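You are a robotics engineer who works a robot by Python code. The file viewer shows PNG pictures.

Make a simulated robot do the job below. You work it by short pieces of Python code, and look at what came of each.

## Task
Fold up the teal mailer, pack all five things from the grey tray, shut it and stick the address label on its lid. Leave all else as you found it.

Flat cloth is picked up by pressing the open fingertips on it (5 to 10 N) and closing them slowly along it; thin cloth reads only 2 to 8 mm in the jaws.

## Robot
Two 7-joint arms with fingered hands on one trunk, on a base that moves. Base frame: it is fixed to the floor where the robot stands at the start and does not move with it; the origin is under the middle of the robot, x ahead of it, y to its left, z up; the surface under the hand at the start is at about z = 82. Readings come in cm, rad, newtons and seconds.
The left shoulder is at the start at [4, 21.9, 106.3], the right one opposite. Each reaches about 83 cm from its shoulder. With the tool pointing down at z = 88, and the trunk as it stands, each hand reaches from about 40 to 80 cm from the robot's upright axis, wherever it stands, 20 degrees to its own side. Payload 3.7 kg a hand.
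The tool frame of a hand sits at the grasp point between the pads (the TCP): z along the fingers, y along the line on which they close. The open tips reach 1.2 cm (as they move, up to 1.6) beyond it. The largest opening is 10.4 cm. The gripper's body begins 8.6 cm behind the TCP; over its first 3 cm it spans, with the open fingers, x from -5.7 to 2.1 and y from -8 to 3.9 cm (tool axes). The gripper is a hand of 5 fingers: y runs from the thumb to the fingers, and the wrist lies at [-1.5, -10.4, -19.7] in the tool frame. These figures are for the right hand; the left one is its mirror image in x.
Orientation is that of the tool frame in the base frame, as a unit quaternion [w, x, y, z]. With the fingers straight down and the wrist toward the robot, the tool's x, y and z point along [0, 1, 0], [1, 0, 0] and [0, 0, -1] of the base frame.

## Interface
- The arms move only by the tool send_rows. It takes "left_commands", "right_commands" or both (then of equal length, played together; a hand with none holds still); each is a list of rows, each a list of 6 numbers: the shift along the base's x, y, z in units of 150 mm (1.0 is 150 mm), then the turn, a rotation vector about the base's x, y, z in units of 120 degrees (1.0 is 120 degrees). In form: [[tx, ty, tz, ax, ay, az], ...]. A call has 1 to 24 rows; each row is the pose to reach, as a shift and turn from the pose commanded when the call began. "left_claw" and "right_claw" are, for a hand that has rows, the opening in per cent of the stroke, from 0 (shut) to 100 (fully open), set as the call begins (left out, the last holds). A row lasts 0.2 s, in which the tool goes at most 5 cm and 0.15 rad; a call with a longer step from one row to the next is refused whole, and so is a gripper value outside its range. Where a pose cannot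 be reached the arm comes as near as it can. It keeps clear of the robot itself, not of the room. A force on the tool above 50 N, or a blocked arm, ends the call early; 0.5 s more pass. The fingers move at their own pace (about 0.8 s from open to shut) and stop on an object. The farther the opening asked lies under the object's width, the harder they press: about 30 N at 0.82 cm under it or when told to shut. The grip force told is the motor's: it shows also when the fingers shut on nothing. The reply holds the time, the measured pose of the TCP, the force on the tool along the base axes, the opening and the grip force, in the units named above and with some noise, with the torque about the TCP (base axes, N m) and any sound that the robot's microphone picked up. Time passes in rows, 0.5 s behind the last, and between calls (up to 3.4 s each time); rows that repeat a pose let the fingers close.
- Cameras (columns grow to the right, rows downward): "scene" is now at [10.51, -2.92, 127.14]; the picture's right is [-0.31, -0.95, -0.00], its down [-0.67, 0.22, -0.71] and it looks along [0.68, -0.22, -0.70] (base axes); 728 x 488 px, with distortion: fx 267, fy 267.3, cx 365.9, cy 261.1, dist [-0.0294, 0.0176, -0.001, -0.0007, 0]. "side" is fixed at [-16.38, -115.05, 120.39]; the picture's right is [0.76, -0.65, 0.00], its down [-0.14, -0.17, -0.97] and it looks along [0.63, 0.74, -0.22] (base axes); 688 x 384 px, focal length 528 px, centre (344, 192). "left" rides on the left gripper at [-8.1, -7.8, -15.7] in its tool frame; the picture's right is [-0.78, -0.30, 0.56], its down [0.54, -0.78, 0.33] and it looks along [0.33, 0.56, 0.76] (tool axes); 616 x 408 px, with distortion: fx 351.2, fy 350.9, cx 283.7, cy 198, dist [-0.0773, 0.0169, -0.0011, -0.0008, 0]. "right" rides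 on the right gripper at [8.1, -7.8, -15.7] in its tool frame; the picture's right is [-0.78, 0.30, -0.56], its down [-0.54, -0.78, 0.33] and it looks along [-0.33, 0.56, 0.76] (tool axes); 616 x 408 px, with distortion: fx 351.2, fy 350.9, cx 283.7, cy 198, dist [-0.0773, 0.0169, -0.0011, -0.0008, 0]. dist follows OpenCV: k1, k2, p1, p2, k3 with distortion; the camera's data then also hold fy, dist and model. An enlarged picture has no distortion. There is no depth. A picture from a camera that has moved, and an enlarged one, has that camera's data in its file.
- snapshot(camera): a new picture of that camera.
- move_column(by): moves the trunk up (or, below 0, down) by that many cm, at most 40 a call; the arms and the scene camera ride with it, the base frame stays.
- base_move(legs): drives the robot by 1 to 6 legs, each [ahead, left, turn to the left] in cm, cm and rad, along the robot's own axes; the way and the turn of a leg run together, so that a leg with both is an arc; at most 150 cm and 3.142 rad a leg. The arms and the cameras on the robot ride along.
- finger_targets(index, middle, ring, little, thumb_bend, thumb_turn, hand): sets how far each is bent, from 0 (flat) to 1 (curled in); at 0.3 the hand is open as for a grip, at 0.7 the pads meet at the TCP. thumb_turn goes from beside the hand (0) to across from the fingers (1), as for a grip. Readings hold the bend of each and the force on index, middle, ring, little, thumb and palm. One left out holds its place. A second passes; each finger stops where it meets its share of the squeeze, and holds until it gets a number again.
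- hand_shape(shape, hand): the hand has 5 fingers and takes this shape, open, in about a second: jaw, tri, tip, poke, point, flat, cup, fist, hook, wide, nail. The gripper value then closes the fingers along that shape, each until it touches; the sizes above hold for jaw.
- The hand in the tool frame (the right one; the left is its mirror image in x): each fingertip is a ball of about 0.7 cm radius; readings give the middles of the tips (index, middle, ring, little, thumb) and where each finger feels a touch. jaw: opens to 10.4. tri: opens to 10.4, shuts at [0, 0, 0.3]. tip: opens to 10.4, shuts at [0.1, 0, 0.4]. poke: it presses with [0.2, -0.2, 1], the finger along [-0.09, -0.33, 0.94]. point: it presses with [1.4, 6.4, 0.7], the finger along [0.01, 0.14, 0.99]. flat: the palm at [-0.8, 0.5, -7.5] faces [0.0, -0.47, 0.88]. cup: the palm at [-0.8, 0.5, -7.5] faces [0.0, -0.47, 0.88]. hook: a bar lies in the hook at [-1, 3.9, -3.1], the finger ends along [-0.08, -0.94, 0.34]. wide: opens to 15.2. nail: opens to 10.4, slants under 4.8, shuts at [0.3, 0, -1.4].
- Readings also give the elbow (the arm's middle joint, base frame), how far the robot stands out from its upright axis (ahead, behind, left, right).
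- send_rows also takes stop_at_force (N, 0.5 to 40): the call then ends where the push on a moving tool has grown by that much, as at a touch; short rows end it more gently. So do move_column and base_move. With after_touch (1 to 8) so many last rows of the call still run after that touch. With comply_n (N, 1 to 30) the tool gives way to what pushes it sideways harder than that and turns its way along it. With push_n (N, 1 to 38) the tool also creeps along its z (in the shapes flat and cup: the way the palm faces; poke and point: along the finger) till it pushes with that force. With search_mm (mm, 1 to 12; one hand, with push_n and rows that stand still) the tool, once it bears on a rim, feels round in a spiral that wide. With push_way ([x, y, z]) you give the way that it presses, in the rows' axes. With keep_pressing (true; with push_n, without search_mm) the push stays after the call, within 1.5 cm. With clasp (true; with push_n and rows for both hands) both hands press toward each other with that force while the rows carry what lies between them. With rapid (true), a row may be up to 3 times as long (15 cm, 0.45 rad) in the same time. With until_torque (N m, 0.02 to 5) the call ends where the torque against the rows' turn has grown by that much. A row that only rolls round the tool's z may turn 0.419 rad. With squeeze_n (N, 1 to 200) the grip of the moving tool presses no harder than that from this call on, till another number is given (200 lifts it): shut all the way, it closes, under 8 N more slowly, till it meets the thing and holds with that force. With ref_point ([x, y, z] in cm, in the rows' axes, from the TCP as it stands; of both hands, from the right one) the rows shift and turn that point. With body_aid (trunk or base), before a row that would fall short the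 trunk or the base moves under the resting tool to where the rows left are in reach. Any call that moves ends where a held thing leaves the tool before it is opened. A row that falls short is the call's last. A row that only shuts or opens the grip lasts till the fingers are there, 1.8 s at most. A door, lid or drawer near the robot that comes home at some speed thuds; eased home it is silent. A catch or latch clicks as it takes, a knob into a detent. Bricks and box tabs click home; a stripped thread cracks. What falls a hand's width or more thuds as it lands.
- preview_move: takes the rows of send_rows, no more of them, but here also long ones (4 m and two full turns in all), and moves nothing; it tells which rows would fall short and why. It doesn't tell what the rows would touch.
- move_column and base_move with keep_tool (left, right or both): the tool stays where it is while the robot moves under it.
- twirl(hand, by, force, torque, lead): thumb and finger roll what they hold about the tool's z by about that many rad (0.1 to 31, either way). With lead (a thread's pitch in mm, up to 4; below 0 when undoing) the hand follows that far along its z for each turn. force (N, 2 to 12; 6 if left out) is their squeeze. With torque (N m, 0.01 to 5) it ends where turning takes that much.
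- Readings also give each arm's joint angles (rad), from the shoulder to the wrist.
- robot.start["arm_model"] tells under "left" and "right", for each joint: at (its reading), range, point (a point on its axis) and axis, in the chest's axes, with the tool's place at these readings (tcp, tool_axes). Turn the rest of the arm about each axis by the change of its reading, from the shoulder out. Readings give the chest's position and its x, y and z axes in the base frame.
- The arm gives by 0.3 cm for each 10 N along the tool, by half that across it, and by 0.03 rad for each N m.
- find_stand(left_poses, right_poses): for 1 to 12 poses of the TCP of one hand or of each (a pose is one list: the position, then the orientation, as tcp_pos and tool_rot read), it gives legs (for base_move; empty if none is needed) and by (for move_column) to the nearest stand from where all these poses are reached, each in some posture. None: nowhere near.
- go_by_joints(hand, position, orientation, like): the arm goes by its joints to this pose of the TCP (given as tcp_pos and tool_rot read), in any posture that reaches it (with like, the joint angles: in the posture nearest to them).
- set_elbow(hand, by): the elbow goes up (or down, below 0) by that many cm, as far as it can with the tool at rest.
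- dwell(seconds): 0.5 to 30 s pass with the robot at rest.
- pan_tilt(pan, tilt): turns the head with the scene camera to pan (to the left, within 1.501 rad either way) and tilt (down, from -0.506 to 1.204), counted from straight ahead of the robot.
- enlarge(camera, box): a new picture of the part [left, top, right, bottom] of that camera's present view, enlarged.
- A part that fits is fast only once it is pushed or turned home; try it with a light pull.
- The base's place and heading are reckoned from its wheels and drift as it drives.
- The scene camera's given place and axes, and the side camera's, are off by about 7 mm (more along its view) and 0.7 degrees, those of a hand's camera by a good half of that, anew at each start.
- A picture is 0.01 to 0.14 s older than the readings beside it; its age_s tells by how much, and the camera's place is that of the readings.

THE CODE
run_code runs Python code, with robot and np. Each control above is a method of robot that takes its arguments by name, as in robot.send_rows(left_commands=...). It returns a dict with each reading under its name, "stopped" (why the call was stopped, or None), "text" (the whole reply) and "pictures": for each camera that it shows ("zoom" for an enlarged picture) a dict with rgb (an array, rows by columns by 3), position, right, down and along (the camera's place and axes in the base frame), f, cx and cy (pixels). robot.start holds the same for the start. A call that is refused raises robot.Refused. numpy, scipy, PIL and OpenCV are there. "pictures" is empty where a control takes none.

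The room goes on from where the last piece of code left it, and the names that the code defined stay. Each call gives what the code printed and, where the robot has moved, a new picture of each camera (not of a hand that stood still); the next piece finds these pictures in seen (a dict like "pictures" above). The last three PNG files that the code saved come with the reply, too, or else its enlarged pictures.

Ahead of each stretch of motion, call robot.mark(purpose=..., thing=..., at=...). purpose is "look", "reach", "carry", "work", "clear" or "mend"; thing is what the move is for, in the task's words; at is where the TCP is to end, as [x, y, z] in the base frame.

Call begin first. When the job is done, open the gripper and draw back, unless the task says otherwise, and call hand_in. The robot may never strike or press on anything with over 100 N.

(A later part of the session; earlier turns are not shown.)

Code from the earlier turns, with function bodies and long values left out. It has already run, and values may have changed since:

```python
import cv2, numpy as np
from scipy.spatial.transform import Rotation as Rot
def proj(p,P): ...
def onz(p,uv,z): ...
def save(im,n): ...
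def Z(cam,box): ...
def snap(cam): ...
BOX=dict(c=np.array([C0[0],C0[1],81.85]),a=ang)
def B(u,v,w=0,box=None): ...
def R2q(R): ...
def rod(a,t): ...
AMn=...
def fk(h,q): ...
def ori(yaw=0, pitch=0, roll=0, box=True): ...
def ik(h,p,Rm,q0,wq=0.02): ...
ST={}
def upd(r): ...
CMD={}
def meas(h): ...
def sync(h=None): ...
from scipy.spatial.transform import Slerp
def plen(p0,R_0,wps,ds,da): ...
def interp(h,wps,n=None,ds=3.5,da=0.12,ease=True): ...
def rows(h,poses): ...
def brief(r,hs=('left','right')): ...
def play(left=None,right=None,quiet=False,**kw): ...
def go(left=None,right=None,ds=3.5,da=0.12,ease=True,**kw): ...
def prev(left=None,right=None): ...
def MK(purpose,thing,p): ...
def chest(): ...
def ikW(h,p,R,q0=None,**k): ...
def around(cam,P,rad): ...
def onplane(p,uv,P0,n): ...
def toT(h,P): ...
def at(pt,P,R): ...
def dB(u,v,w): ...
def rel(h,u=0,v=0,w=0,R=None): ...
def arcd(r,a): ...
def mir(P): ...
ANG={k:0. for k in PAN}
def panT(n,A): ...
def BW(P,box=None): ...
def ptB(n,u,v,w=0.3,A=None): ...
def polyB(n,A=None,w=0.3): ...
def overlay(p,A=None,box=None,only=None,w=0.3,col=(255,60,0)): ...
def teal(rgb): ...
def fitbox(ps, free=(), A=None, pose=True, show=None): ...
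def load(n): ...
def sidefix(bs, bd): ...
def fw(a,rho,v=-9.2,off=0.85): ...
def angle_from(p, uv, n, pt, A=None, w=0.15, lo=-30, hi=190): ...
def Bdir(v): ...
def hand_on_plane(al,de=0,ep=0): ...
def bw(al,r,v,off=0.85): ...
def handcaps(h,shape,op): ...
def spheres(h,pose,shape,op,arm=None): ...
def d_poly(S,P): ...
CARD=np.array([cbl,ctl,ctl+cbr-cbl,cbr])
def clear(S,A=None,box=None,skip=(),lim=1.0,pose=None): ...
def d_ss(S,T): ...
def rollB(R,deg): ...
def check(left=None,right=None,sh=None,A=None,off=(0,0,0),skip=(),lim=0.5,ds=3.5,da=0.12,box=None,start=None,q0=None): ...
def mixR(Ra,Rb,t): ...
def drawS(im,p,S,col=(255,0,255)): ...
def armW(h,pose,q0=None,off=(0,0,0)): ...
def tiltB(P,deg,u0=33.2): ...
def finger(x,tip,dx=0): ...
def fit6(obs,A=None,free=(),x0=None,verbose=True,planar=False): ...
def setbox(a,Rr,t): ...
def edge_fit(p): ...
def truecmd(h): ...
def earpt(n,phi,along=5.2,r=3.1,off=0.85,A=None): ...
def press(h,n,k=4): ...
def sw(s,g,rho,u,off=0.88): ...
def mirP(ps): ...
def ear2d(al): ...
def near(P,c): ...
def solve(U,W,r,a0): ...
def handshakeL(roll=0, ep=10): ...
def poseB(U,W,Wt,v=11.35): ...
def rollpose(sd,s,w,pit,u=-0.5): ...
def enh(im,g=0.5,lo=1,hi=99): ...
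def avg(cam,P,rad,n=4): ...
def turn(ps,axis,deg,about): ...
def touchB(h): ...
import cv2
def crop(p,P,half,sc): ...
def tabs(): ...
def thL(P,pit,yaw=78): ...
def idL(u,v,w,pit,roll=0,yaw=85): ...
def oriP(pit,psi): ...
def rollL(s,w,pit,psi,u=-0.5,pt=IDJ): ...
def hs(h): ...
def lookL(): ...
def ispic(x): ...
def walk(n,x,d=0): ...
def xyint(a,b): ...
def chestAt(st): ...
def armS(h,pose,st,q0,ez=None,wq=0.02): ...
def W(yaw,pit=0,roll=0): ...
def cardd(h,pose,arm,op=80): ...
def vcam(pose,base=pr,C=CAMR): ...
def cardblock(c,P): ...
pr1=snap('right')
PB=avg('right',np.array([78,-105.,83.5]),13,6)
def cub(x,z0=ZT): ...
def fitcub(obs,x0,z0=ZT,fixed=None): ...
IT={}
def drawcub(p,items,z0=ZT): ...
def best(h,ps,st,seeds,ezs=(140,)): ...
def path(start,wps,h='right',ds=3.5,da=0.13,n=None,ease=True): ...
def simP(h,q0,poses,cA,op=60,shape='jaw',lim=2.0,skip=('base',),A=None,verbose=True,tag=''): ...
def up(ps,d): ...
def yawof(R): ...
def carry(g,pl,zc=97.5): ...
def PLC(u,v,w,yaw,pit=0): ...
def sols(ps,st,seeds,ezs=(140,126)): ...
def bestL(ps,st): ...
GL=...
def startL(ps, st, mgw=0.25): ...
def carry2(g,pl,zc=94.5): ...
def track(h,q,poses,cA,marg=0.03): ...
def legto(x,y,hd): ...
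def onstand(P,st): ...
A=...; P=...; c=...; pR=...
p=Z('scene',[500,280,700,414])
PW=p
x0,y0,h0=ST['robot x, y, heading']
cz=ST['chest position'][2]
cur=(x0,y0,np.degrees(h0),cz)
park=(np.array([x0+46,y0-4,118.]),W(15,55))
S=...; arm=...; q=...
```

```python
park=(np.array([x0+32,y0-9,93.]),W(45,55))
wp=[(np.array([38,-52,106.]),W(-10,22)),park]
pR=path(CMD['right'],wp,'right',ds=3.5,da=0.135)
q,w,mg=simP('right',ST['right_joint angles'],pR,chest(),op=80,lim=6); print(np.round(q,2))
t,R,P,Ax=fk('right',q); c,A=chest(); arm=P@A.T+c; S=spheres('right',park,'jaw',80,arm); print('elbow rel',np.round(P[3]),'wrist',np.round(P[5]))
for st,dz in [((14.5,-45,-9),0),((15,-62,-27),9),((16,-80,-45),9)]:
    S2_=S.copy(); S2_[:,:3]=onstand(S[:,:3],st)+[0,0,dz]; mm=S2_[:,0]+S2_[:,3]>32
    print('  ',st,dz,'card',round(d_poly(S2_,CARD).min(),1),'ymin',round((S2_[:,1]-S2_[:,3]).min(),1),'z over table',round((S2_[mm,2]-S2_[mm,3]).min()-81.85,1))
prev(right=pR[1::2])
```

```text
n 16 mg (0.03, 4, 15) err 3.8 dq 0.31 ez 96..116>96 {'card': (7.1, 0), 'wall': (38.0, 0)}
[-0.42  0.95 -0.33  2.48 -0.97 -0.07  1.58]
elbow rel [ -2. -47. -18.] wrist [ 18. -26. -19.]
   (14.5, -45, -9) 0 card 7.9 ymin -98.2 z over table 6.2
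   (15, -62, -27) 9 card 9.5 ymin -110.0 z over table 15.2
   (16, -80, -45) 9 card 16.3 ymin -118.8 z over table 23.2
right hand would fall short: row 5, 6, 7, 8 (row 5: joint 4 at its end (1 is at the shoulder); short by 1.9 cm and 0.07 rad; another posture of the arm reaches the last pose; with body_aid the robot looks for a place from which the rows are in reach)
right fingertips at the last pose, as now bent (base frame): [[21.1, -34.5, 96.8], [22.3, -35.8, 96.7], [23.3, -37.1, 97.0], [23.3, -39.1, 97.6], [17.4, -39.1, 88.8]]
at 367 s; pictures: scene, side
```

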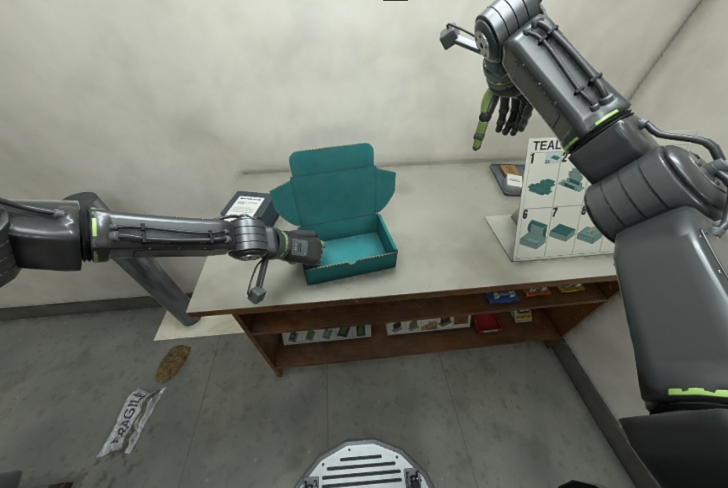

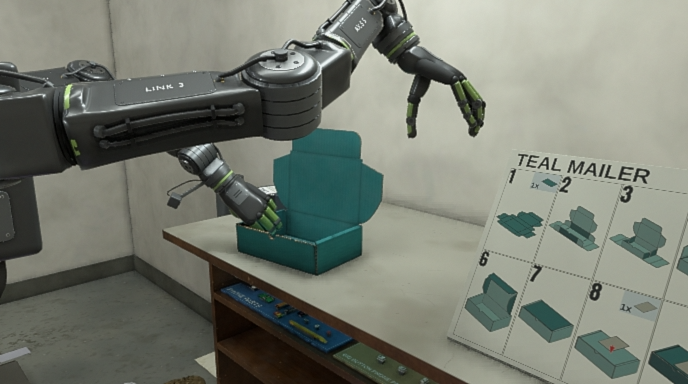

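```python
c,A=chest(); cU=(c+[0,0,9],A)
park=(np.array([x0+39,y0-12,98.]),W(48,52))
wp=[(np.array([42,-54,110.]),W(-8,22)),park]
st0=up(CMD['right'],9)
pR=path(st0,wp,'right',ds=3.5,da=0.135)
q,w,mg=simP('right',ST['right_joint angles'],pR,cU,op=40,lim=6); print(np.round(q,2))
t,R,P,Ax=fk('right',q); arm=P@A.T+cU[0]; S=spheres('right',park,'jaw',40,arm); print('elbow rel',np.round(P[3]),'wrist',np.round(P[5]))
for st,dz in [((14.5,-45,-9),0),((15,-62,-27),0),((15.5,-71,-36),0),((16,-80,-45),0)]:
    S2_=S.copy(); S2_[:,:3]=onstand(S[:,:3],st)+[0,0,dz]; mm=S2_[:,0]+S2_[:,3]>32
    print('  ',st,dz,'card',round(d_poly(S2_,CARD).min(),1),'ymin',round((S2_[:,1]-S2_[:,3]).min(),1),'z over table',round((S2_[mm,2]-S2_[mm,3]).min()-81.85,1))
pl_,Rl_=meas('left')
pL=[(pl_-[0,0,d],Rl_) for d in np.linspace(1,9,9)]
ql=track('left',ST['left_joint angles'],pL,(c,A))[-1]; print(np.round(ql,2),ST['left_joint angles'])
SL_=spheres('left',(pl_,Rl_),'jaw',0,fk('left',ql)[2]@A.T+cU[0]); print('L-R',min(d_ss(SL_,spheres('right',p_,'jaw',40)) for p_ in pR))
```

```text
n 16 mg (0.16, 7, 15) err 0.0 dq 0.85 ez 108..125>110 {'card': (13.1, 0), 'wall': (37.8, 0)}
[ 0.2   1.19 -0.88  2.19 -1.97 -0.25  2.84]
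elbow rel [  8. -51. -13.] wrist [ 26. -29. -21.]
   (14.5, -45, -9) 0 card 2.6 ymin -103.1 z over table 13.0
   (15, -62, -27) 0 card 3.3 ymin -117.5 z over table 13.0
   (15.5, -71, -36) 0 card 7.4 ymin -123.4 z over table 13.0
   (16, -80, -45) 0 card 12.1 ymin -128.1 z over table 13.0
[ 1.46  0.55 -2.11  1.52  0.74 -0.35 -0.18] [1.738, 0.593, -2.194, 1.682, 0.991, -0.396, -0.269]
L-R 21.4
at 367 s; pictures: none, as the robot has not moved
```

```python
def poseq(h,q,cA):
    c,A=cA; t,R,P,Ax=fk(h,np.array(q,float)); return (A@t+c,Rot.from_matrix(A@R)),P@A.T+c
def simJ(h,q0,q1,cA,op=60,n=16,lim=5,other=None):
    worst={}; p0=poseq(h,q0,cA)[0][0]; p1=poseq(h,q1,cA)[0][0]; dev=0
    for i,s in enumerate(np.linspace(0,1,n)):
        ps,arm=poseq(h,(1-s)*np.array(q0)+s*np.array(q1),cA); S=spheres(h,ps,'jaw',op,arm); o=clear(S,None,None,(),lim,ps)
        dev=max(dev,np.linalg.norm(np.cross(ps[0]-p0,(p1-p0)/np.linalg.norm(p1-p0))))
        if other is not None: o['other']=round(d_ss(S,other),1)
        for k,v in o.items():
            v=v if isinstance(v,tuple) else (v,)
            if k not in worst or v[0]<worst[k][0]: worst[k]=v+(i,)
    print('dev %.1f'%dev,worst)
for qr in ([0.0,0.3,-0.45,1.7,0.1,-0.55,0.9],[0.1,0.25,-0.5,1.7,0.2,-0.6,1.0]):
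    ps,arm=poseq('right',qr,cU); S=spheres('right',ps,'jaw',80,arm); print(np.round(ps[0]-[x0,y0,0],1),'elbow',np.round(arm[3]-[x0,y0,0]),'wrist',np.round(arm[5]-[x0,y0,0]),np.round(ps[1].apply([0,0,1]),2))
    for st in [(14.5,-45,-9),(15,-62,-27),(15.5,-71,-36),(16,-80,-45)]:
        S2_=S.copy(); S2_[:,:3]=onstand(S[:,:3],st); mm=S2_[:,0]+S2_[:,3]>32
        print('  ',st,'card',round(d_poly(S2_,CARD).min(),1),'ymin',round((S2_[:,1]-S2_[:,3]).min(),1),'z over table',round((S2_[mm,2]-S2_[mm,3]).min()-81.85,1))
    simJ('right',ST['right_joint angles'],qr,cU,op=80,other=SL_)
```

```text
[47.4 -8.4 77.7] elbow [  5. -30.  93.] wrist [ 32. -18.  91.] [ 0.28  0.52 -0.81]
   (14.5, -45, -9) card 0.0 ymin -82.7 z over table -6.1
   (15, -62, -27) card -3.5 ymin -99.4 z over table -6.1
   (15.5, -71, -36) card -1.7 ymin -113.4 z over table -6.1
   (16, -80, -45) card 3.3 ymin -126.9 z over table -6.1
dev 10.8 {'card': (9.9, 2), 'table': (-5.3, 14), 'other': (13.5, 10), 'dR': (2.9, (1.0, 5.0, -2.0), 7), 'efR': (-1.4, (1.0, 2.0, -8.0), 12), 'ebR': (-0.2, (1.0, 5.0, -1.0), 11), 'oR': (-1.6, (1.0, 2.0, -8.0), 12), 'sR': (-1.6, (1.0, 2.0, -8.0), 12), 'iR': (-1.0, (1.0, 2.0, -8.0), 12), 'front': (-1.4, (1.0, 2.0, -9.0), 12), 'back': (3.7, (1.0, 5.0, 0.0), 9), 'base': (-1.0, (-1.0, 5.0, -3.0), 13), 'lid': (4.8, (1.0, 5.0, -1.0), 9)}
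[49.4 -3.1 82. ] elbow [  8. -29.  93.] wrist [ 34. -15.  93.] [ 0.25  0.66 -0.71]
   (14.5, -45, -9) card 2.1 ymin -81.6 z over table -1.9
   (15, -62, -27) card -3.6 ymin -98.4 z over table -1.9
   (15.5, -71, -36) card -1.8 ymin -111.0 z over table -1.9
   (16, -80, -45) card -0.4 ymin -124.8 z over table -1.9
dev 10.0 {'card': (10.6, 1), 'table': (-1.9, 15), 'other': (9.3, 14), 'dR': (0.5, (1.0, 5.0, -1.0), 7), 'lid': (2.0, (1.0, 5.0, 0.0), 9), 'efR': (-1.2, (-4.0, 2.0, -8.0), 13), 'oR': (-1.2, (-4.0, 2.0, -8.0), 12), 'sR': (-1.2, (-4.0, 2.0, -8.0), 12), 'iR': (-1.0, (-3.0, 3.0, -7.0), 12), 'front': (-1.7, (-2.0, 2.0, -8.0), 13), 'back': (1.9, (1.0, 5.0, 0.0), 9), 'ebR': (-0.6, (-3.0, 5.0, -0.0), 10), 'base': (-0.9, (-4.0, 5.0, -1.0), 13)}
at 367 s; pictures: none, as the robot has not moved
```

```python
rng=np.random.default_rng(0); q_now=np.array(ST['right_joint angles']); res=[]
def cardfast(S):
    n=np.cross(CARD[1]-CARD[0],CARD[2]-CARD[1]); n/=np.linalg.norm(n); e1=(CARD[1]-CARD[0]); L1=np.linalg.norm(e1); e1=e1/L1; e2=CARD[3]-CARD[0]; L2=np.linalg.norm(e2); e2=e2/L2
    X=S[:,:3]-CARD[0]; a=X@e1; b=X@e2
    return (np.sqrt((a-np.clip(a,0,L1))**2+(b-np.clip(b,0,L2))**2+(X@n)**2)-S[:,3]).min()
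for it in range(1500):
    q=np.array([rng.uniform(-0.9,0),rng.uniform(0.2,0.7),rng.uniform(-0.8,0),rng.uniform(1.9,2.35),rng.uniform(-0.6,0.8),rng.uniform(-1.2,-0.3),rng.uniform(0.3,1.4)])
    ps,arm=poseq('right',q,cU); S=spheres('right',ps,'jaw',80,arm); v=[]
    for st in [(14.5,-45,-9),(15,-62,-27),(16,-80,-45)]:
        T_=S.copy(); T_[:,:3]=onstand(S[:,:3],st)
        dt=(np.hypot(np.maximum(33-T_[:,0],0),np.maximum(T_[:,2]-81.85,0))-T_[:,3]).min()
        v+=[cardfast(T_),(T_[:,1]-T_[:,3]).min()+131,dt+2]
    Rr_=S[:-8,:3]-[x0,y0,0]; body=(np.hypot(np.maximum(Rr_[:,0]-9,0),np.maximum(-Rr_[:,1]-14,0))-S[:-8,3]).min()
    res.append((min(min(v),body+4),q,ps))
res.sort(key=lambda t:-t[0])
for s,q,ps in res[:4]:
    print(round(s,1),np.round(q,2),np.round(ps[0]-[x0,y0,0],1),np.round(ps[1].apply([0,0,1]),2)); simJ('right',q_now,q,cU,op=80,other=SL_)
```

```text
10.8 [-0.88  0.6  -0.07  1.93  0.77 -0.98  0.66] [  3.1 -23.1  67.4] [-0.55  0.56 -0.62]
dev 22.0 {'card': (8.4, 1), 'table': (-11.2, 8), 'other': (19.5, 6)}
9.3 [-0.78  0.69 -0.14  1.99  0.3  -1.11  0.4 ] [  7.4 -32.9  66.9] [-0.59 -0.1  -0.8 ]
dev 20.2 {'card': (7.2, 2), 'table': (-11.8, 8), 'other': (20.6, 6)}
9.2 [-0.88  0.66 -0.22  2.06  0.11 -1.19  1.16] [  2.6 -29.7  67.2] [-0.56  0.18 -0.81]
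dev 22.2 {'card': (7.1, 2), 'table': (-11.2, 8), 'other': (20.0, 6)}
8.4 [-0.82  0.66 -0.04  2.    0.31 -1.13  0.8 ] [  8.  -33.9  67.6] [-0.55  0.14 -0.83]
dev 20.7 {'card': (7.4, 2), 'table': (-11.6, 8), 'other': (21.5, 6)}
at 367 s; pictures: none, as the robot has not moved
```

```python
park=(np.array([x0+11,y0-33,70.]),W(10,0))
wp=[(np.array([x0+46,y0-35,104.]),W(-30,3)),(np.array([x0+27,y0-36,84.]),W(-8,0)),park]
pR=path(st0,wp,'right',ds=4.4,da=0.135)
q,w,mg=simP('right',ST['right_joint angles'],pR,cU,op=40,lim=6); print(np.round(q,2))
t,R,P,Ax=fk('right',q); arm=P@A.T+cU[0]; S=spheres('right',park,'jaw',40,arm); print('elbow rel',np.round(P[3]),'wrist',np.round(P[5]))
for st in [(14.5,-45,-9),(15,-62,-27),(15.5,-71,-36),(16,-80,-45)]:
    T_=S.copy(); T_[:,:3]=onstand(S[:,:3],st)
    dt=(np.hypot(np.maximum(33-T_[:,0],0),np.maximum(T_[:,2]-81.85,0))-T_[:,3]).min()
    print('  ',st,'card',round(cardfast(T_),1),'ymin',round((T_[:,1]-T_[:,3]).min(),1),'table',round(dt,1))
print(min((np.hypot(np.maximum(33-T_[:,0],0),np.maximum(T_[:,2]-81.85,0))-T_[:,3]).min() for T_ in [spheres('right',p_,'jaw',40) for p_ in pR]))
```

```text
n 18 mg (0.13, 4, 10) err 0.0 dq 0.26 ez 114..125>114 {'card': (11.8, 1), 'wall': (38.8, 0)}
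[ 0.2   1.34 -1.88  1.99 -1.05 -0.89  2.25]
elbow rel [  5. -52.  -9.] wrist [  2. -36. -33.]
   (14.5, -45, -9) card 17.2 ymin -104.2 table 6.8
   (15, -62, -27) card 27.7 ymin -117.7 table 17.3
   (15.5, -71, -36) card 32.6 ymin -123.1 table 22.3
   (16, -80, -45) card 37.5 ymin -127.4 table 27.2
12.190829892958641
at 367 s; pictures: none, as the robot has not moved
```

```python
MK('reach','grey tray',meas('left')[0])
r=upd(robot.move_column(by=9,keep_tool='left')); sync('right'); brief(r); print(ST['chest position'],ST['left_joint angles'],ST['right_joint angles'])
truecmd('left'); truecmd('right'); print(CMD['left'][0],meas('left')[0],CMD['right'][0],meas('right')[0])
park=(np.array([x0+11,y0-33,60.]),W(10,0))
wp=[(np.array([x0+46,y0-35,103.]),W(-30,3)),(np.array([x0+27,y0-36,82.]),W(-8,0)),park]
pR=path(CMD['right'],wp,'right',ds=4.3,da=0.135)
q,w,mg=simP('right',ST['right_joint angles'],pR,chest(),op=40,lim=6); c,A=chest(); arm=fk('right',q)[2]@A.T+c; S=spheres('right',park,'jaw',40,arm); T_=S.copy(); T_[:,:3]=onstand(S[:,:3],(16,-80,-45)); print('ymin',(T_[:,1]-T_[:,3]).min())
prev(right=pR)
```

```text
t 369.2 stopped: None
  left B [ 0.37 11.12  2.85] err [-0.03 -0.17  0.2 ] rot 0.020 F [-1.5, -0.3, 6.8] T [-0.03, 0.03, -0.09] w 0.63 ff [7.8, 8.4, 0.0, 0.1, 16.0, 0.0]
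  right B [ -0.   -33.05  37.69] err [0. 0. 0.] rot 0.000 F [0.5, -0.2, 0.0] T [-0.03, -0.03, -0.02] w 8.16 ff [0.1, 0.0, 0.0, 0.0, 0.1, 0.0]
  > left_touch: [[-0.72, 0.88, 0.29], [1.02, 0.41, 0.25], -, -, [-0.14, -0.33, 0.14]]
[-12.81, -28.11, 123.02] [1.461, 0.567, -2.093, 1.532, 0.735, -0.36, -0.192] [1.689, 0.454, -1.183, 0.962, 0.689, -1.768, 1.169]
[ 45.18 -16.41  84.42] [ 45.18 -16.65  84.7 ] [ 53.15 -60.12 119.69] [ 53.2  -60.09 119.54]
 n 21 mg (0.15, 4, 10) err 0.0 dq 0.25 ez 106..125>106 {'card': (11.7, 1), 'wall': (38.5, 0)}
ymin -125.38761122954978
every row is in reach
right fingertips at the last pose, as now bent (base frame): [[2.9, -59.7, 59.6], [3.1, -61.4, 59.6], [3.5, -63.0, 60.0], [3.5, -64.5, 61.4], [-6.7, -62.0, 59.7]]
at 369 s; pictures: scene, right, side
```

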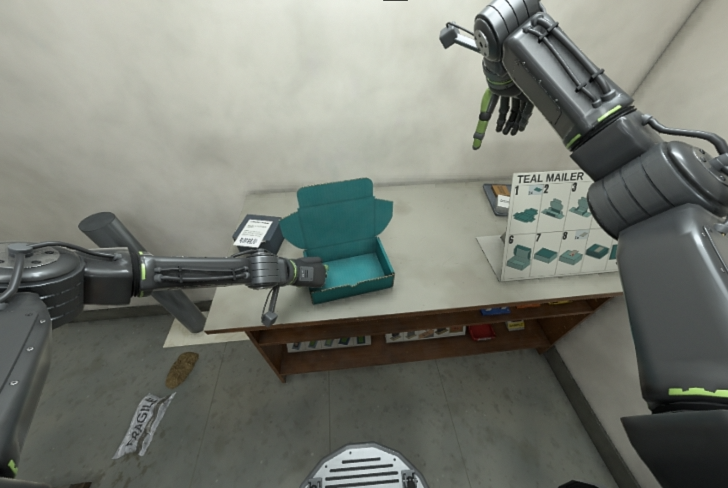

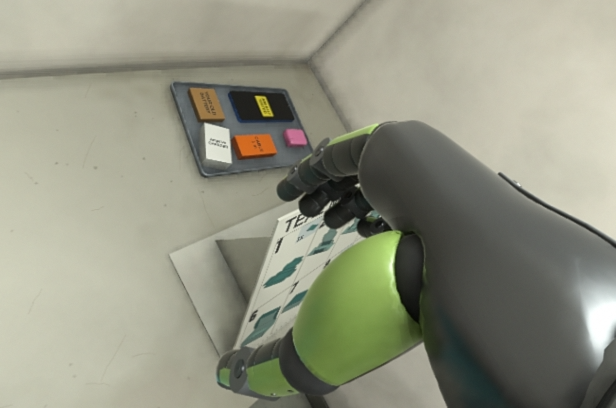

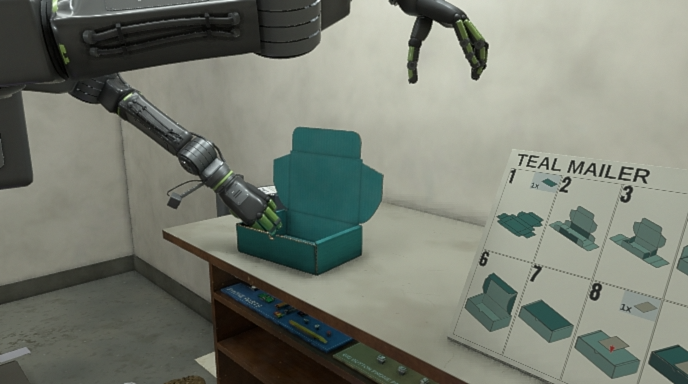

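```python
PD=avg('right',np.array([78,-99.,83.5]),17,6); PD2=avg('right',np.array([85.5,-104.,83.2]),8,6)
save(drawcub(PD,IT.values()),'a.png'); save(enh(PD2['rgb'],0.7),'b.png')
n=len(pR); pl0,Rl0=CMD['left']; s=np.clip((np.arange(n)-(n-9))/8,0,1); s=s*s*(3-2*s)
pL=[(pl0+[2*t,0,1.5*min(1,2*t)],Rl0) for t in s]
MK('carry','teal mailer',pL[-1][0])
r=play(left=pL,right=pR,right_claw=40)
print(ST['right_elbow'],ST['stands out'])
sd_=around('side',B(2,0,10),22); bx=dict(c=BOX['c']+[2,0,1.2],a=BOX['a']); save(overlay(sd_,ANG,bx),'c.png')
```

```text
t 374.5 stopped: None
  left B [ 2.35 10.91  4.09] err [-0.03 -0.06  0.02] rot 0.007 F [0.1, -0.2, -0.8] T [-0.03, -0.01, 0.0] w 0.63 ff [8.0, 7.4, 0.1, 0.0, 15.2, 0.0]
  right B [-54.26 -23.5  -22.08] err [-0.07  0.17 -0.23] rot 0.006 F [-0.3, 0.1, 0.1] T [0.06, 0.0, 0.02] w 4.25 ff [0.0, 0.1, 0.1, 0.0, 0.1, 0.0]
  > left_touch: [[-0.93, 0.98, 0.36], [0.95, 0.44, 0.3], -, -, [-0.21, -0.18, 0.12]]
  > left joints allow a turn about the tool's z of: [0.0, -2.793]
  > right joints allow a turn about the tool's z of: [4.189, -1.745]
[-7.91, -76.51, 106.11] [63.5, 28.9, 43.9, 55.5]
at 375 s; pictures: scene, right, left, side, a.png, b.png, c.png
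```

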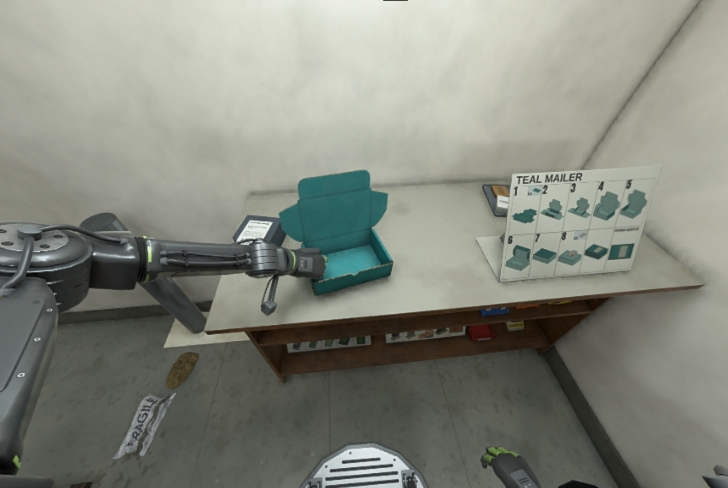

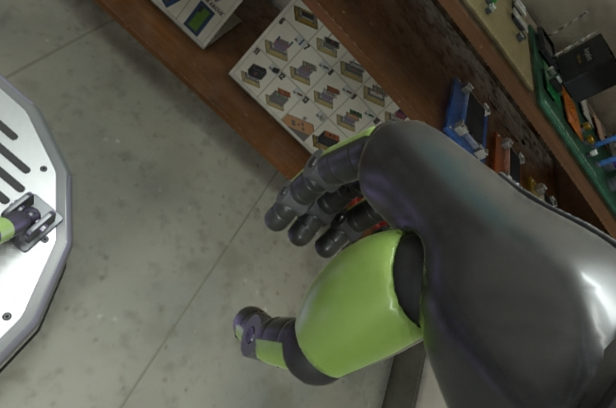

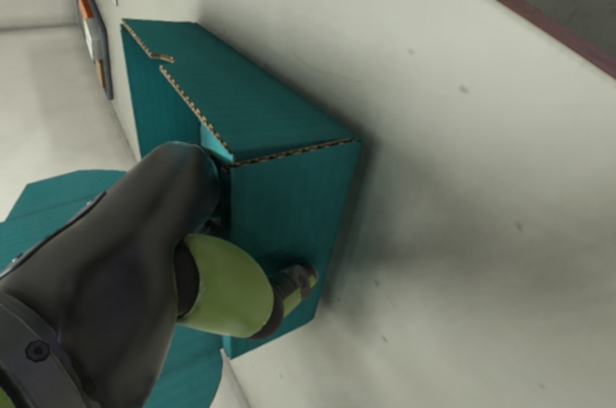

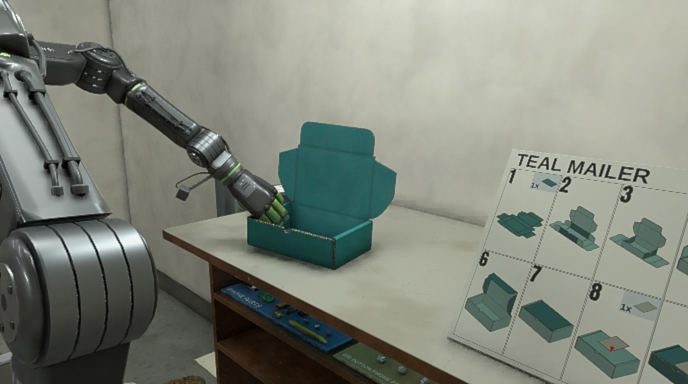

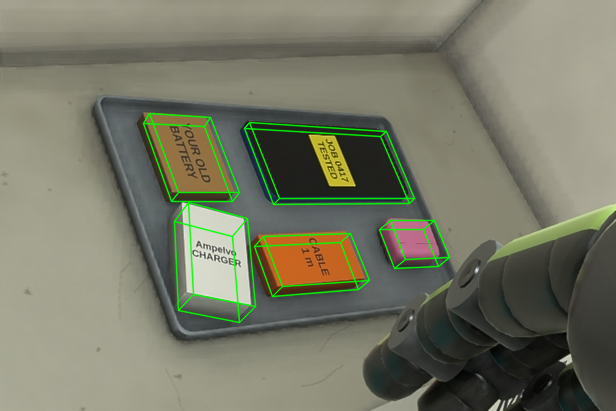

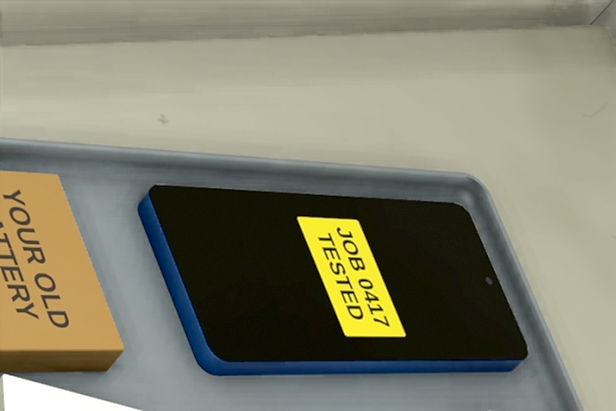

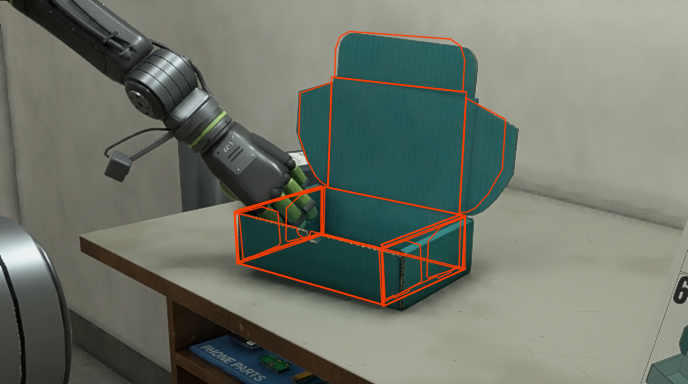

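```python
ps_=around('scene',B(3,0,8),20); save(ps_['rgb'],'a.png'); save(sd_['rgb'],'b.png')
```

```text
at 375 s; pictures: a.png, b.png
```

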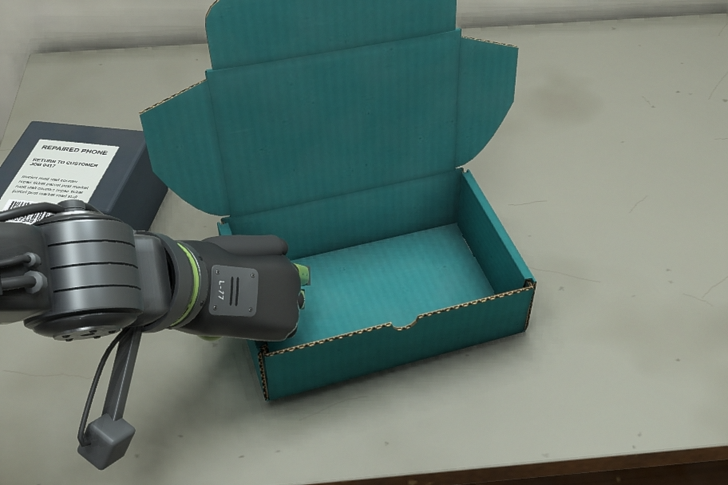

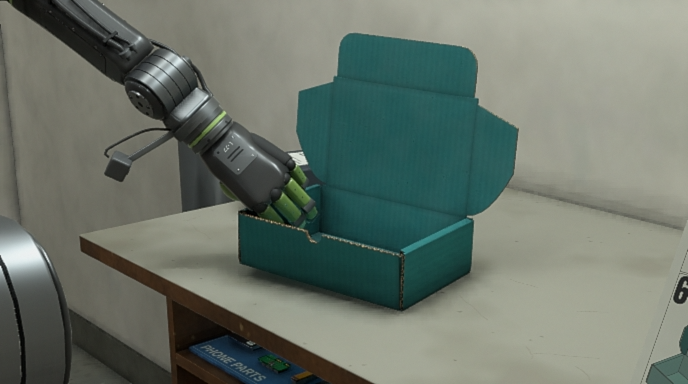

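```python
a_=onz(ps_,(268,401),83.1)[0]; b_=onz(ps_,(526,331),81.85)[0]; d=a_-b_; print(np.degrees(np.arctan2(d[1],d[0]))-90,(a_+b_)/2)
leg=legto(12.8,-42.3,-11); print(leg)
MK('carry','teal mailer',onstand(meas('left')[0],(12.8,-42.3,-11)))
r=upd(robot.base_move(legs=[leg])); sync('left'); sync('right'); brief(r); print(ST['robot x, y, heading'],ST['chest position'])
```

```text
16.38191043100636 [ 43.14 -29.33  82.47]
[26.916723808121606, -11.481211614609048, -0.18098621771937623]
t 377.2 stopped: None
  left B [ 24.3  -19.03   4.1 ] err [0. 0. 0.] rot 0.000 F [0.1, -0.4, 0.0] T [0.02, 0.01, 0.02] w 0.63 ff [8.4, 6.9, 0.0, 0.1, 15.2, 0.0]
  right B [-37.66 -42.64 -22.07] err [0. 0. 0.] rot 0.000 F [0.4, 1.0, 0.4] T [0.03, -0.03, 0.0] w 4.25 ff [0.0, 0.0, 0.0, 0.1, 0.0, 0.0]
  > left_touch: [[-0.9, 1.03, 0.29], [1.08, 0.39, 0.32], -, -, [-0.28, -0.08, 0.11]]
[13.02, -42.3, -0.19] [13.1, -42.43, 123.3]
at 377 s; pictures: scene, right, left, side
```

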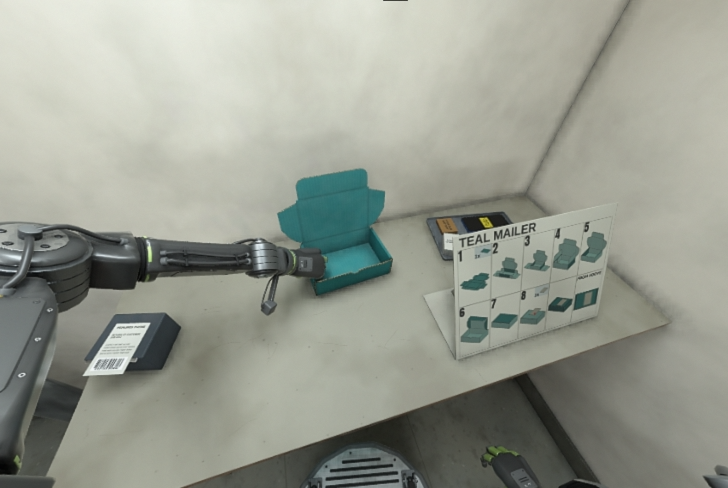

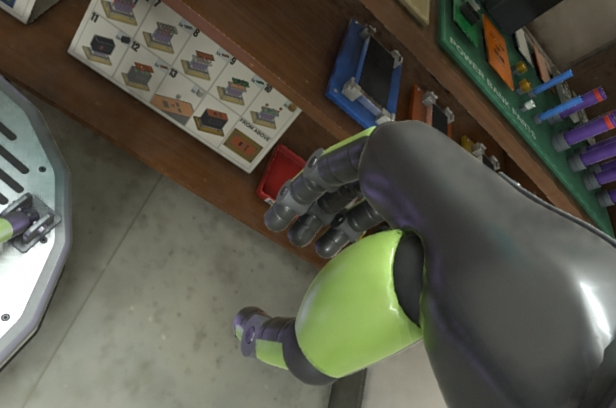

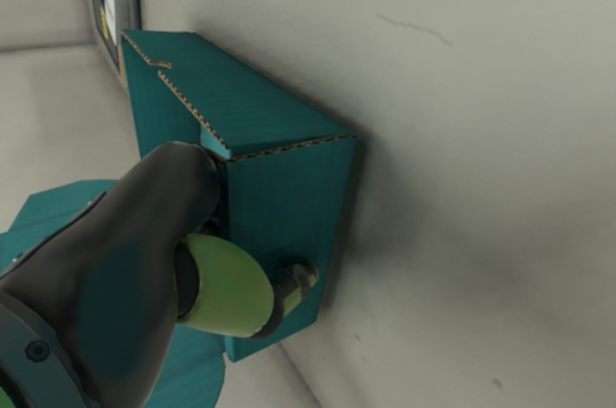

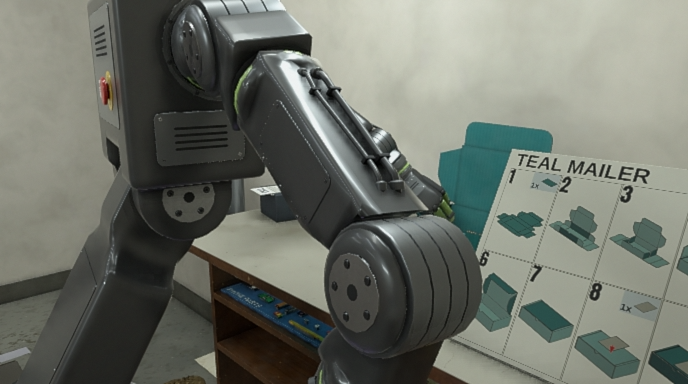

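```python
BOX.update(c=np.array([75,-53.,81.85]),a=np.radians(7))
ps_=around('scene',B(0,0,9),20); bx=dict(BOX); save(ps_['rgb'],'a.png')
sc=snap('scene'); im=sc['rgb'].copy()
pc_=around('scene',np.array([62,-92,92.]),34); im=drawcub(pc_,IT.values())
cv2.polylines(im,[np.round(proj(pc_,CARD)).astype(np.int32)],True,(255,0,0),1); save(im,'b.png')
PLB=avg('scene',np.array([62,1,88.]),10,4); save(PLB['rgb'],'c.png')
```

```text
at 377 s; pictures: a.png, b.png, c.png
```

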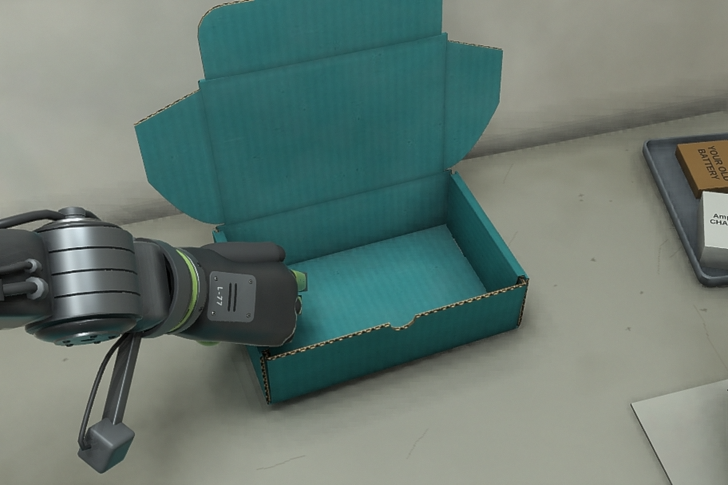

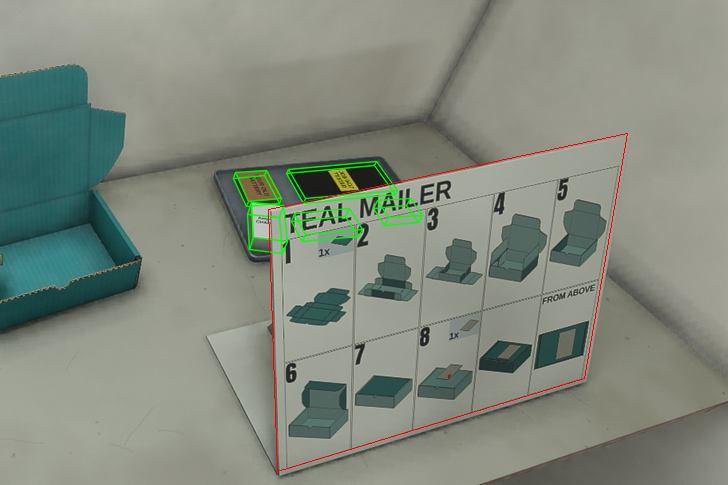

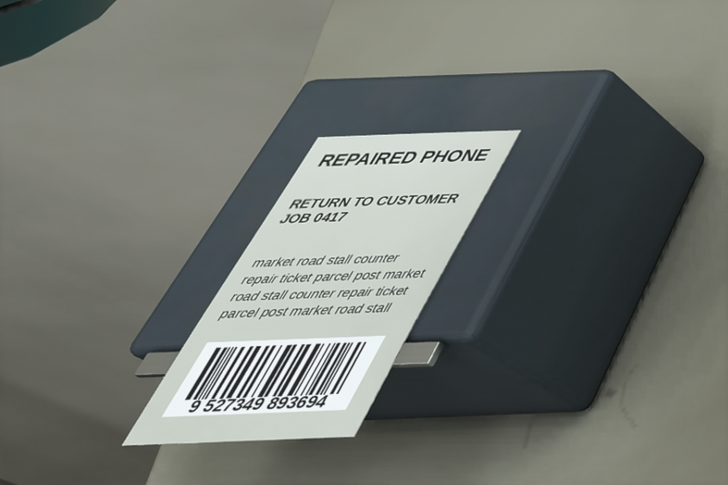

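```python
a_=onz(ps_,(270,404),83.1)[0]; b_=onz(ps_,(520,327),81.85)[0]; d=a_-b_; ya=np.degrees(np.arctan2(d[1],d[0]))-90; cc=(a_+b_)/2+7.3*np.array([np.cos(np.radians(ya)),np.sin(np.radians(ya)),0]); print(ya,cc,np.linalg.norm(d))
truecmd('left'); print(CMD['left'][0],meas('left')[0],ST['left_joint angles'])
for st in [(16,-80,-45,123.3),(16.5,-78,-42,123.3),(16.5,-80,-48,123.3)]:
  for bx in [(76,-54,0)]:
    BOX.update(c=np.array([bx[0],bx[1],81.85]),a=np.radians(bx[2]))
    print(bx,st)
    for k,g in GL.items():
        b=startL(g,st)
        for y in ([0] if k=='phone' else [-90]):
            ps=path(g,carry2(g,PLC(-0.4,0,3,y)),'left')
            q,w,mg=simP('left',b[1],ps,chestAt(st),lim=2.0,tag='  %s %s d%.1f'%(k,np.round(b[1],1),b[2])); print('      end',np.round(q,2))
```

```text
8.437640573928405 [ 75.81 -52.9   82.47] 22.850413940202653
[ 74.41 -41.68  85.99] [ 74.4  -41.71  85.95] [1.536, 0.513, -2.18, 1.454, 0.883, -0.284, -0.255]
(76, -54, 0) (16, -80, -45, 123.3)
  phone [ 1.5  0.4 -2.3  1.   1.1 -0.8  1.7] d6.2 n 20 mg (0.03, 3, 9) err 0.0 dq 0.20 ez 111..128>111 {'card': (5.4, 11), 'wall': (5.4, 0)}
      end [ 2.14  2.3  -2.38  1.89  0.65 -0.86  0.79]
  battery [ 1.3  0.8 -1.9  0.7  2.6 -0.9 -1.5] d5.1 n 16 mg (0.11, 3, 15) err 0.0 dq 0.19 ez 117..123>119 {'card': (6.3, 0), 'wall': (1.6, 0)}
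      end [ 1.95  1.85 -2.46  1.22  2.4  -1.05 -1.77]
  charger [ 1.4  1.1 -2.   1.3  2.4 -0.8 -1.5] d9.6 n 15 mg (0.15, 3, 14) err 0.0 dq 0.18 ez 120..122>120 {'card': (10.4, 0), 'wall': (8.1, 0)}
      end [ 1.84  1.81 -2.42  1.22  2.49 -1.02 -1.81]
  cable [ 1.5  0.9 -2.2  1.3  2.5 -0.4 -1.2] d8.2 n 18 mg (0.05, 3, 6) err 0.0 dq 0.14 ez 112..126>112 {'card': (8.3, 2), 'wall': (11.9, 14)}
      end [ 2.36  2.03 -2.48  1.22  1.99 -1.26 -1.61]
  pink [ 1.5  0.5 -2.2  0.9  2.6 -0.5 -1.1] d5.6 n 21 mg (0.03, 3, 7) err 0.0 dq 0.14 ez 112..127>112 {'card': (6.8, 0), 'wall': (11.9, 17)}
      end [ 2.37  2.04 -2.48  1.22  1.97 -1.27 -1.61]
(76, -54, 0) (16.5, -78, -42, 123.3)
  phone [ 1.5  0.2 -2.3  0.8  1.3 -0.8  1.6] d4.5 n 20 mg (0.03, 3, 7) err 0.0 dq 0.20 ez 112..130>112 {'card': (5.4, 11), 'wall': (5.4, 0)}
      end [ 2.19  2.18 -2.5   1.93  0.58 -0.89  0.94]
  battery [ 1.3  0.7 -1.9  0.6  2.6 -0.9 -1.5] d4.8 n 16 mg (0.05, 3, 15) err 0.0 dq 0.20 ez 117..123>120 {'card': (6.3, 0), 'wall': (1.6, 0)}
      end [ 1.94  1.74 -2.51  1.29  2.47 -0.96 -1.74]
  charger [ 1.3  1.  -1.8  1.2  2.3 -0.9 -1.4] d9.9 n 15 mg (0.25, 5, 14) err 0.0 dq 0.14 ez 118..122>121 {'card': (10.7, 0), 'wall': (8.1, 0)}
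      end [ 1.58  1.68 -2.26  1.29  2.61 -0.92 -1.82]
  cable [ 1.4  0.8 -2.1  1.2  2.4 -0.5 -1. ] d7.8 n 18 mg (0.03, 3, 17) err 0.0 dq 0.18 ez 118..125>120 {'card': (8.3, 2), 'wall': (11.9, 14)}
      end [ 1.97  1.75 -2.54  1.29  2.45 -0.97 -1.73]
  pink [ 1.4  0.3 -2.2  0.7  2.7 -0.6 -1.1] d3.8 n 21 mg (0.03, 3, 9) err 0.0 dq 0.25 ez 115..128>120 {'card': (5.6, 0), 'wall': (11.9, 17)}
      end [ 1.93  1.74 -2.51  1.29  2.47 -0.96 -1.74]
(76, -54, 0) (16.5, -80, -48, 123.3)
  phone [ 1.5  0.5 -2.3  1.1  1.1 -0.9  1.8] d6.7 n 20 mg (0.07, 3, 9) err 0.0 dq 0.19 ez 111..127>111 {'card': (5.4, 11), 'wall': (5.4, 0)}
      end [ 2.07  2.38 -2.31  1.92  0.66 -0.84  0.77]
  battery [ 1.3  1.  -1.9  0.9  2.6 -0.8 -1.5] d5.9 n 16 mg (0.2, 3, 15) err 0.0 dq 0.17 ez 118..122>118 {'card': (7.0, 0), 'wall': (1.6, 0)}
      end [ 1.93  1.97 -2.37  1.25  2.31 -1.09 -1.74]
  charger [ 1.4  1.2 -2.   1.3  2.4 -0.8 -1.5] d9.8 n 15 mg (0.21, 3, 14) err 0.0 dq 0.17 ez 119..122>119 {'card': (10.4, 0), 'wall': (8.1, 0)}
      end [ 1.83  1.93 -2.35  1.25  2.4  -1.05 -1.79]
  cable [ 1.5  1.  -2.2  1.4  2.5 -0.4 -1.1] d8.5 n 18 mg (0.07, 3, 5) err 0.0 dq 0.14 ez 111..125>111 {'card': (8.3, 2), 'wall': (11.9, 14)}
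      end [ 2.28  2.13 -2.34  1.25  1.93 -1.3  -1.61]
  pink [ 1.5  0.6 -2.2  1.   2.6 -0.5 -1.1] d6.2 n 21 mg (0.03, 3, 6) err 0.0 dq 0.15 ez 111..127>111 {'card': (7.4, 0), 'wall': (11.9, 17)}
      end [ 2.31  2.14 -2.34  1.25  1.9  -1.32 -1.6 ]
at 377 s; pictures: scene, side
```

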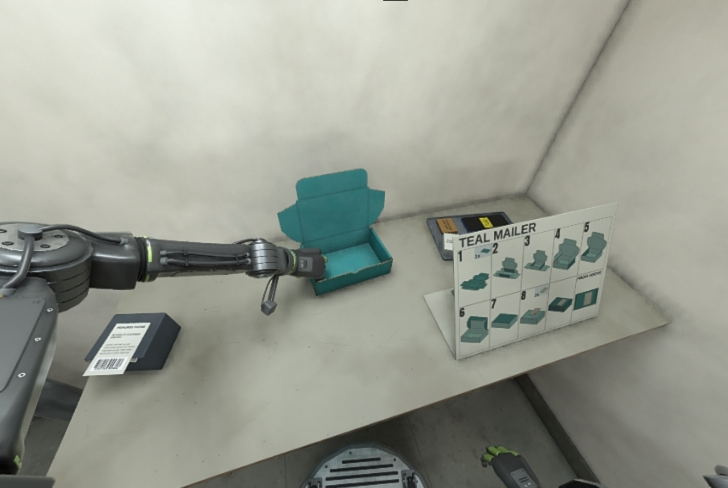

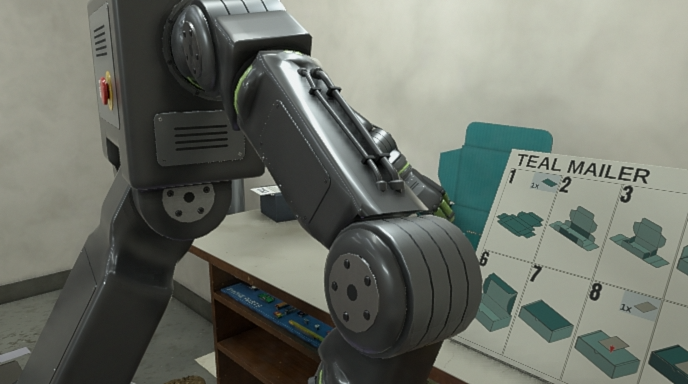

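```python
BOX.update(c=np.array([77.3,-53.,81.85]),a=np.radians(8.4)); FS=(16.5,-80,-46,123.3)
p0,R0l=CMD['left']; down=[(p0+[0.6,0,-0.3],R0l),(p0+[1.2,0,-0.8],R0l),(p0+[1.5,0,-1.3],R0l)]
ride=(np.array([68,-32.5,116.]),W(-7.2+35,8))
sl=Slerp([0,1],Rot.concatenate([R0l,ride[1]])); print(np.degrees((ride[1]*R0l.inv()).magnitude()))
w=[(down[-1][0]+[-0.5,0.2,7.5],sl(0.1)),(np.array([71,-37.5,102.]),sl(0.5)),ride]
pl1=path(down[-1],w,'left',ds=3.5,da=0.135)
q1,_,_=simP('left',ST['left_joint angles'],down+pl1,chest(),op=45,lim=3,skip=('base','oL','sL','iL','efL','ebL')); print(np.round(q1,2))
ps,arm=poseq('left',q1,chest()); S=spheres('left',ps,'jaw',45,arm)
for t in (0.25,0.5,0.75,1):
    st=(13+3.5*t,-42.3-37.7*t,-11-35*t); T_=S.copy(); T_[:,:3]=onstand(S[:,:3],st); print(t,clear(T_,None,None,(),9))
ps,arm=poseq('left',q1,chestAt(FS)); print(ps[0],yawof(ps[1]),arm[3])
g=GL['phone']; pd=path(ps,[(g[0]+[-4,0,20],g[1]),up(g,8),g],'left')
q2,_,_=simP('left',q1,pd,chestAt(FS),op=90); print(np.round(q2,2))
```

```text
131.86378969013174
 n 22 mg (0.03, 6, 20) err 0.0 dq 0.16 ez 120..127>127 {'front': (0.1, (-1.0, 2.0, -8.0), 2), 'card': (25.3, 14), 'wall': (15.4, 4)}
[ 1.71  0.65 -1.39  1.87  0.95 -1.98  1.67]
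0.25 {'card': 22.8, 'table': 32.7}
0.5 {'card': 12.4, 'table': 32.7}
0.75 {'card': 11.2, 'table': 32.7}
1 {'card': 9.3, 'table': 32.7}
[  67.14 -103.43  116.07] -7.24874216049603 [ 65.88 -74.12 127.4 ]
 n 12 mg (0.08, 6, 0) err 0.0 dq 0.10 ez 112..126>112 {'card': (0.9, 11), 'wall': (4.8, 9)}
[ 1.19  0.55 -1.57  1.04  0.69 -1.09  1.48]
at 377 s; pictures: none, as the robot has not moved
```

```python
x0,y0,h0=ST['robot x, y, heading']
def tonow(ps,st):
    Q=Rot.from_euler('z',h0-np.radians(st[2])); return (Q.apply(ps[0]-[st[0],st[1],0])+[x0,y0,0],Q*ps[1])
rideF=(np.array([70,-100,104.]),W(-7.2,6)); ride=tonow(rideF,FS); print(ride[0],yawof(ride[1]))
sl=Slerp([0,1],Rot.concatenate([R0l,ride[1]]))
w=[(down[-1][0]+[-0.4,0.2,7.5],sl(0.1)),(np.array([71,-36,99.]),sl(0.5)),ride]
pl1=path(down[-1],w,'left',ds=3.5,da=0.135)
q1,_,_=simP('left',ST['left_joint angles'],down+pl1,chest(),op=45,lim=3,skip=('base','oL','sL','iL','efL','ebL')); print(np.round(q1,2))
ps,arm=poseq('left',q1,chest()); S=spheres('left',ps,'jaw',45,arm)
for t in (0.25,0.5,0.65,0.8,1):
    st=(13+3.5*t,-42.3-37.7*t,-11-35*t); T_=S.copy(); T_[:,:3]=onstand(S[:,:3],st); print(t,clear(T_,None,None,(),9))
g=GL['phone']; pd=path(rideF,[(g[0]+[-2,0.5,11],g[1]),up(g,5),g],'left')
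q2,_,_=simP('left',q1,pd,chestAt(FS),op=90); print(np.round(q2,2), poseq('left',q1,chestAt(FS))[1][3])
for ez in (130,134,138):
    q,mg,arm=armS('left',rideF,FS,q1,ez=ez,wq=0.002); print(ez,np.round(q,2),mg,np.round(arm[3],1)); q2,_,_=simP('left',q,pd,chestAt(FS),op=90); print(np.round(q2,2))
```

```text
[ 68.29 -27.89 104.  ] 27.913801892514368
 n 22 mg (0.19, 6, 21) err 0.0 dq 0.16 ez 119..121>119 {'front': (0.1, (-1.0, 2.0, -8.0), 2), 'card': (26.6, 14), 'wall': (15.3, 4)}
[ 1.39  0.81 -1.37  1.97  0.73 -1.82  1.68]
0.25 {'card': 17.4, 'table': 20.8}
0.5 {'card': 10.5, 'table': 20.8}
0.65 {'card': 8.5, 'table': 20.8}
0.8 {'card': 8.1, 'table': 20.8}
1 {'card': 6.5, 'table': 20.8}
 n 9 mg (0.24, 6, 0) err 0.0 dq 0.16 ez 111..118>111 {'card': (-0.2, 8), 'wall': (4.8, 6)}
[ 1.13  0.55 -1.46  1.04  0.63 -1.12  1.44] [ 66.58 -68.92 119.42]
130 [ 1.87  0.77 -1.97  1.96  0.97 -1.55  1.92] 0.44 [ 66.2 -69.7 129.6]
 n 9 mg (0.51, 6, 0) err 0.0 dq 0.16 ez 117..128>117 {'card': (4.8, 8), 'wall': (4.8, 6)}
[ 1.4   0.51 -2.02  1.04  0.95 -0.94  1.65]
134 [ 2.01  0.71 -2.16  1.96  1.05 -1.43  1.99] 0.38 [ 65.2 -70.6 133.1]
 n 9 mg (0.37, 3, 7) err 0.0 dq 0.16 ez 119..132>119 {'card': (6.0, 8), 'wall': (4.8, 6)}
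[ 1.47  0.47 -2.19  1.04  1.04 -0.87  1.7 ]
138 [ 2.14  0.63 -2.34  1.96  1.12 -1.31  2.05] 0.21 [ 63.7 -71.8 136.5]
 n 9 mg (0.21, 3, 2) err 0.0 dq 0.16 ez 120..135>120 {'card': (7.1, 8), 'wall': (4.8, 6)}
[ 1.53  0.42 -2.35  1.04  1.14 -0.8   1.75]
at 377 s; pictures: none, as the robot has not moved
```

```python
MK('carry','teal mailer',down[-1][0])
r=play(left=down)
MK('clear','teal mailer',ride[0])
r=upd(robot.finger_targets(index=0.57,middle=0.57,ring=0.57,thumb_bend=0.58,hand='left')); brief(r,['left']); hs('left')
r=play(left=pl1[:4]); 
ps_=around('scene',B(0,0,9),20); save(overlay(ps_,ANG),'a.png')
```

```text
t 378.2 stopped: None
  left B [ 0.21 11.26  2.88] err [-0.07 -0.15  0.04] rot 0.003 F [0.0, -1.1, -0.6] T [-0.04, 0.02, -0.06] w 0.67 ff [8.8, 6.5, 0.0, 0.0, 15.2, 0.0]
  > left_touch: [[-0.93, 1.05, 0.3], [0.93, 0.37, 0.25], -, -, [-0.34, -0.17, 0.0]]
  > left joints allow a turn about the tool's z of: [0.0, -2.443]
t 379.3 stopped: None
  left B [ 0.23 11.28  2.89] err [-0.05 -0.13  0.05] rot 0.004 F [-0.8, -0.7, 0.0] T [0.0, -0.01, 0.02] w 3.53 ff [0.0, 0.0, 0.1, 0.0, 0.0, 0.0]
  > left_mean force: [-0.3, 0.04, 0.18]
  > right_mean force: [0.12, -0.28, 0.23]
[array([-0.55,  9.12,  1.67]), array([0.53, 8.52, 2.65]), array([1.6 , 7.77, 3.91]), array([ 0.62, 11.28,  7.8 ]), array([ 1.16, 13.52,  3.34])] 0.1 [0.56, 0.56, 0.56, 0.83, 0.58, 1.0]
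None
t 380.7 stopped: None
  left B [-0.85 12.81 11.84] err [-0.03 -0.05  0.16] rot 0.005 F [0.0, -0.3, -1.3] T [0.0, 0.0, -0.01] w 3.48 ff [0.0, 0.1, 0.0, 0.1, 0.0, 0.0]
  > left joints allow a turn about the tool's z of: [3.142, -3.665]
at 381 s; pictures: scene, left, side, a.png
```

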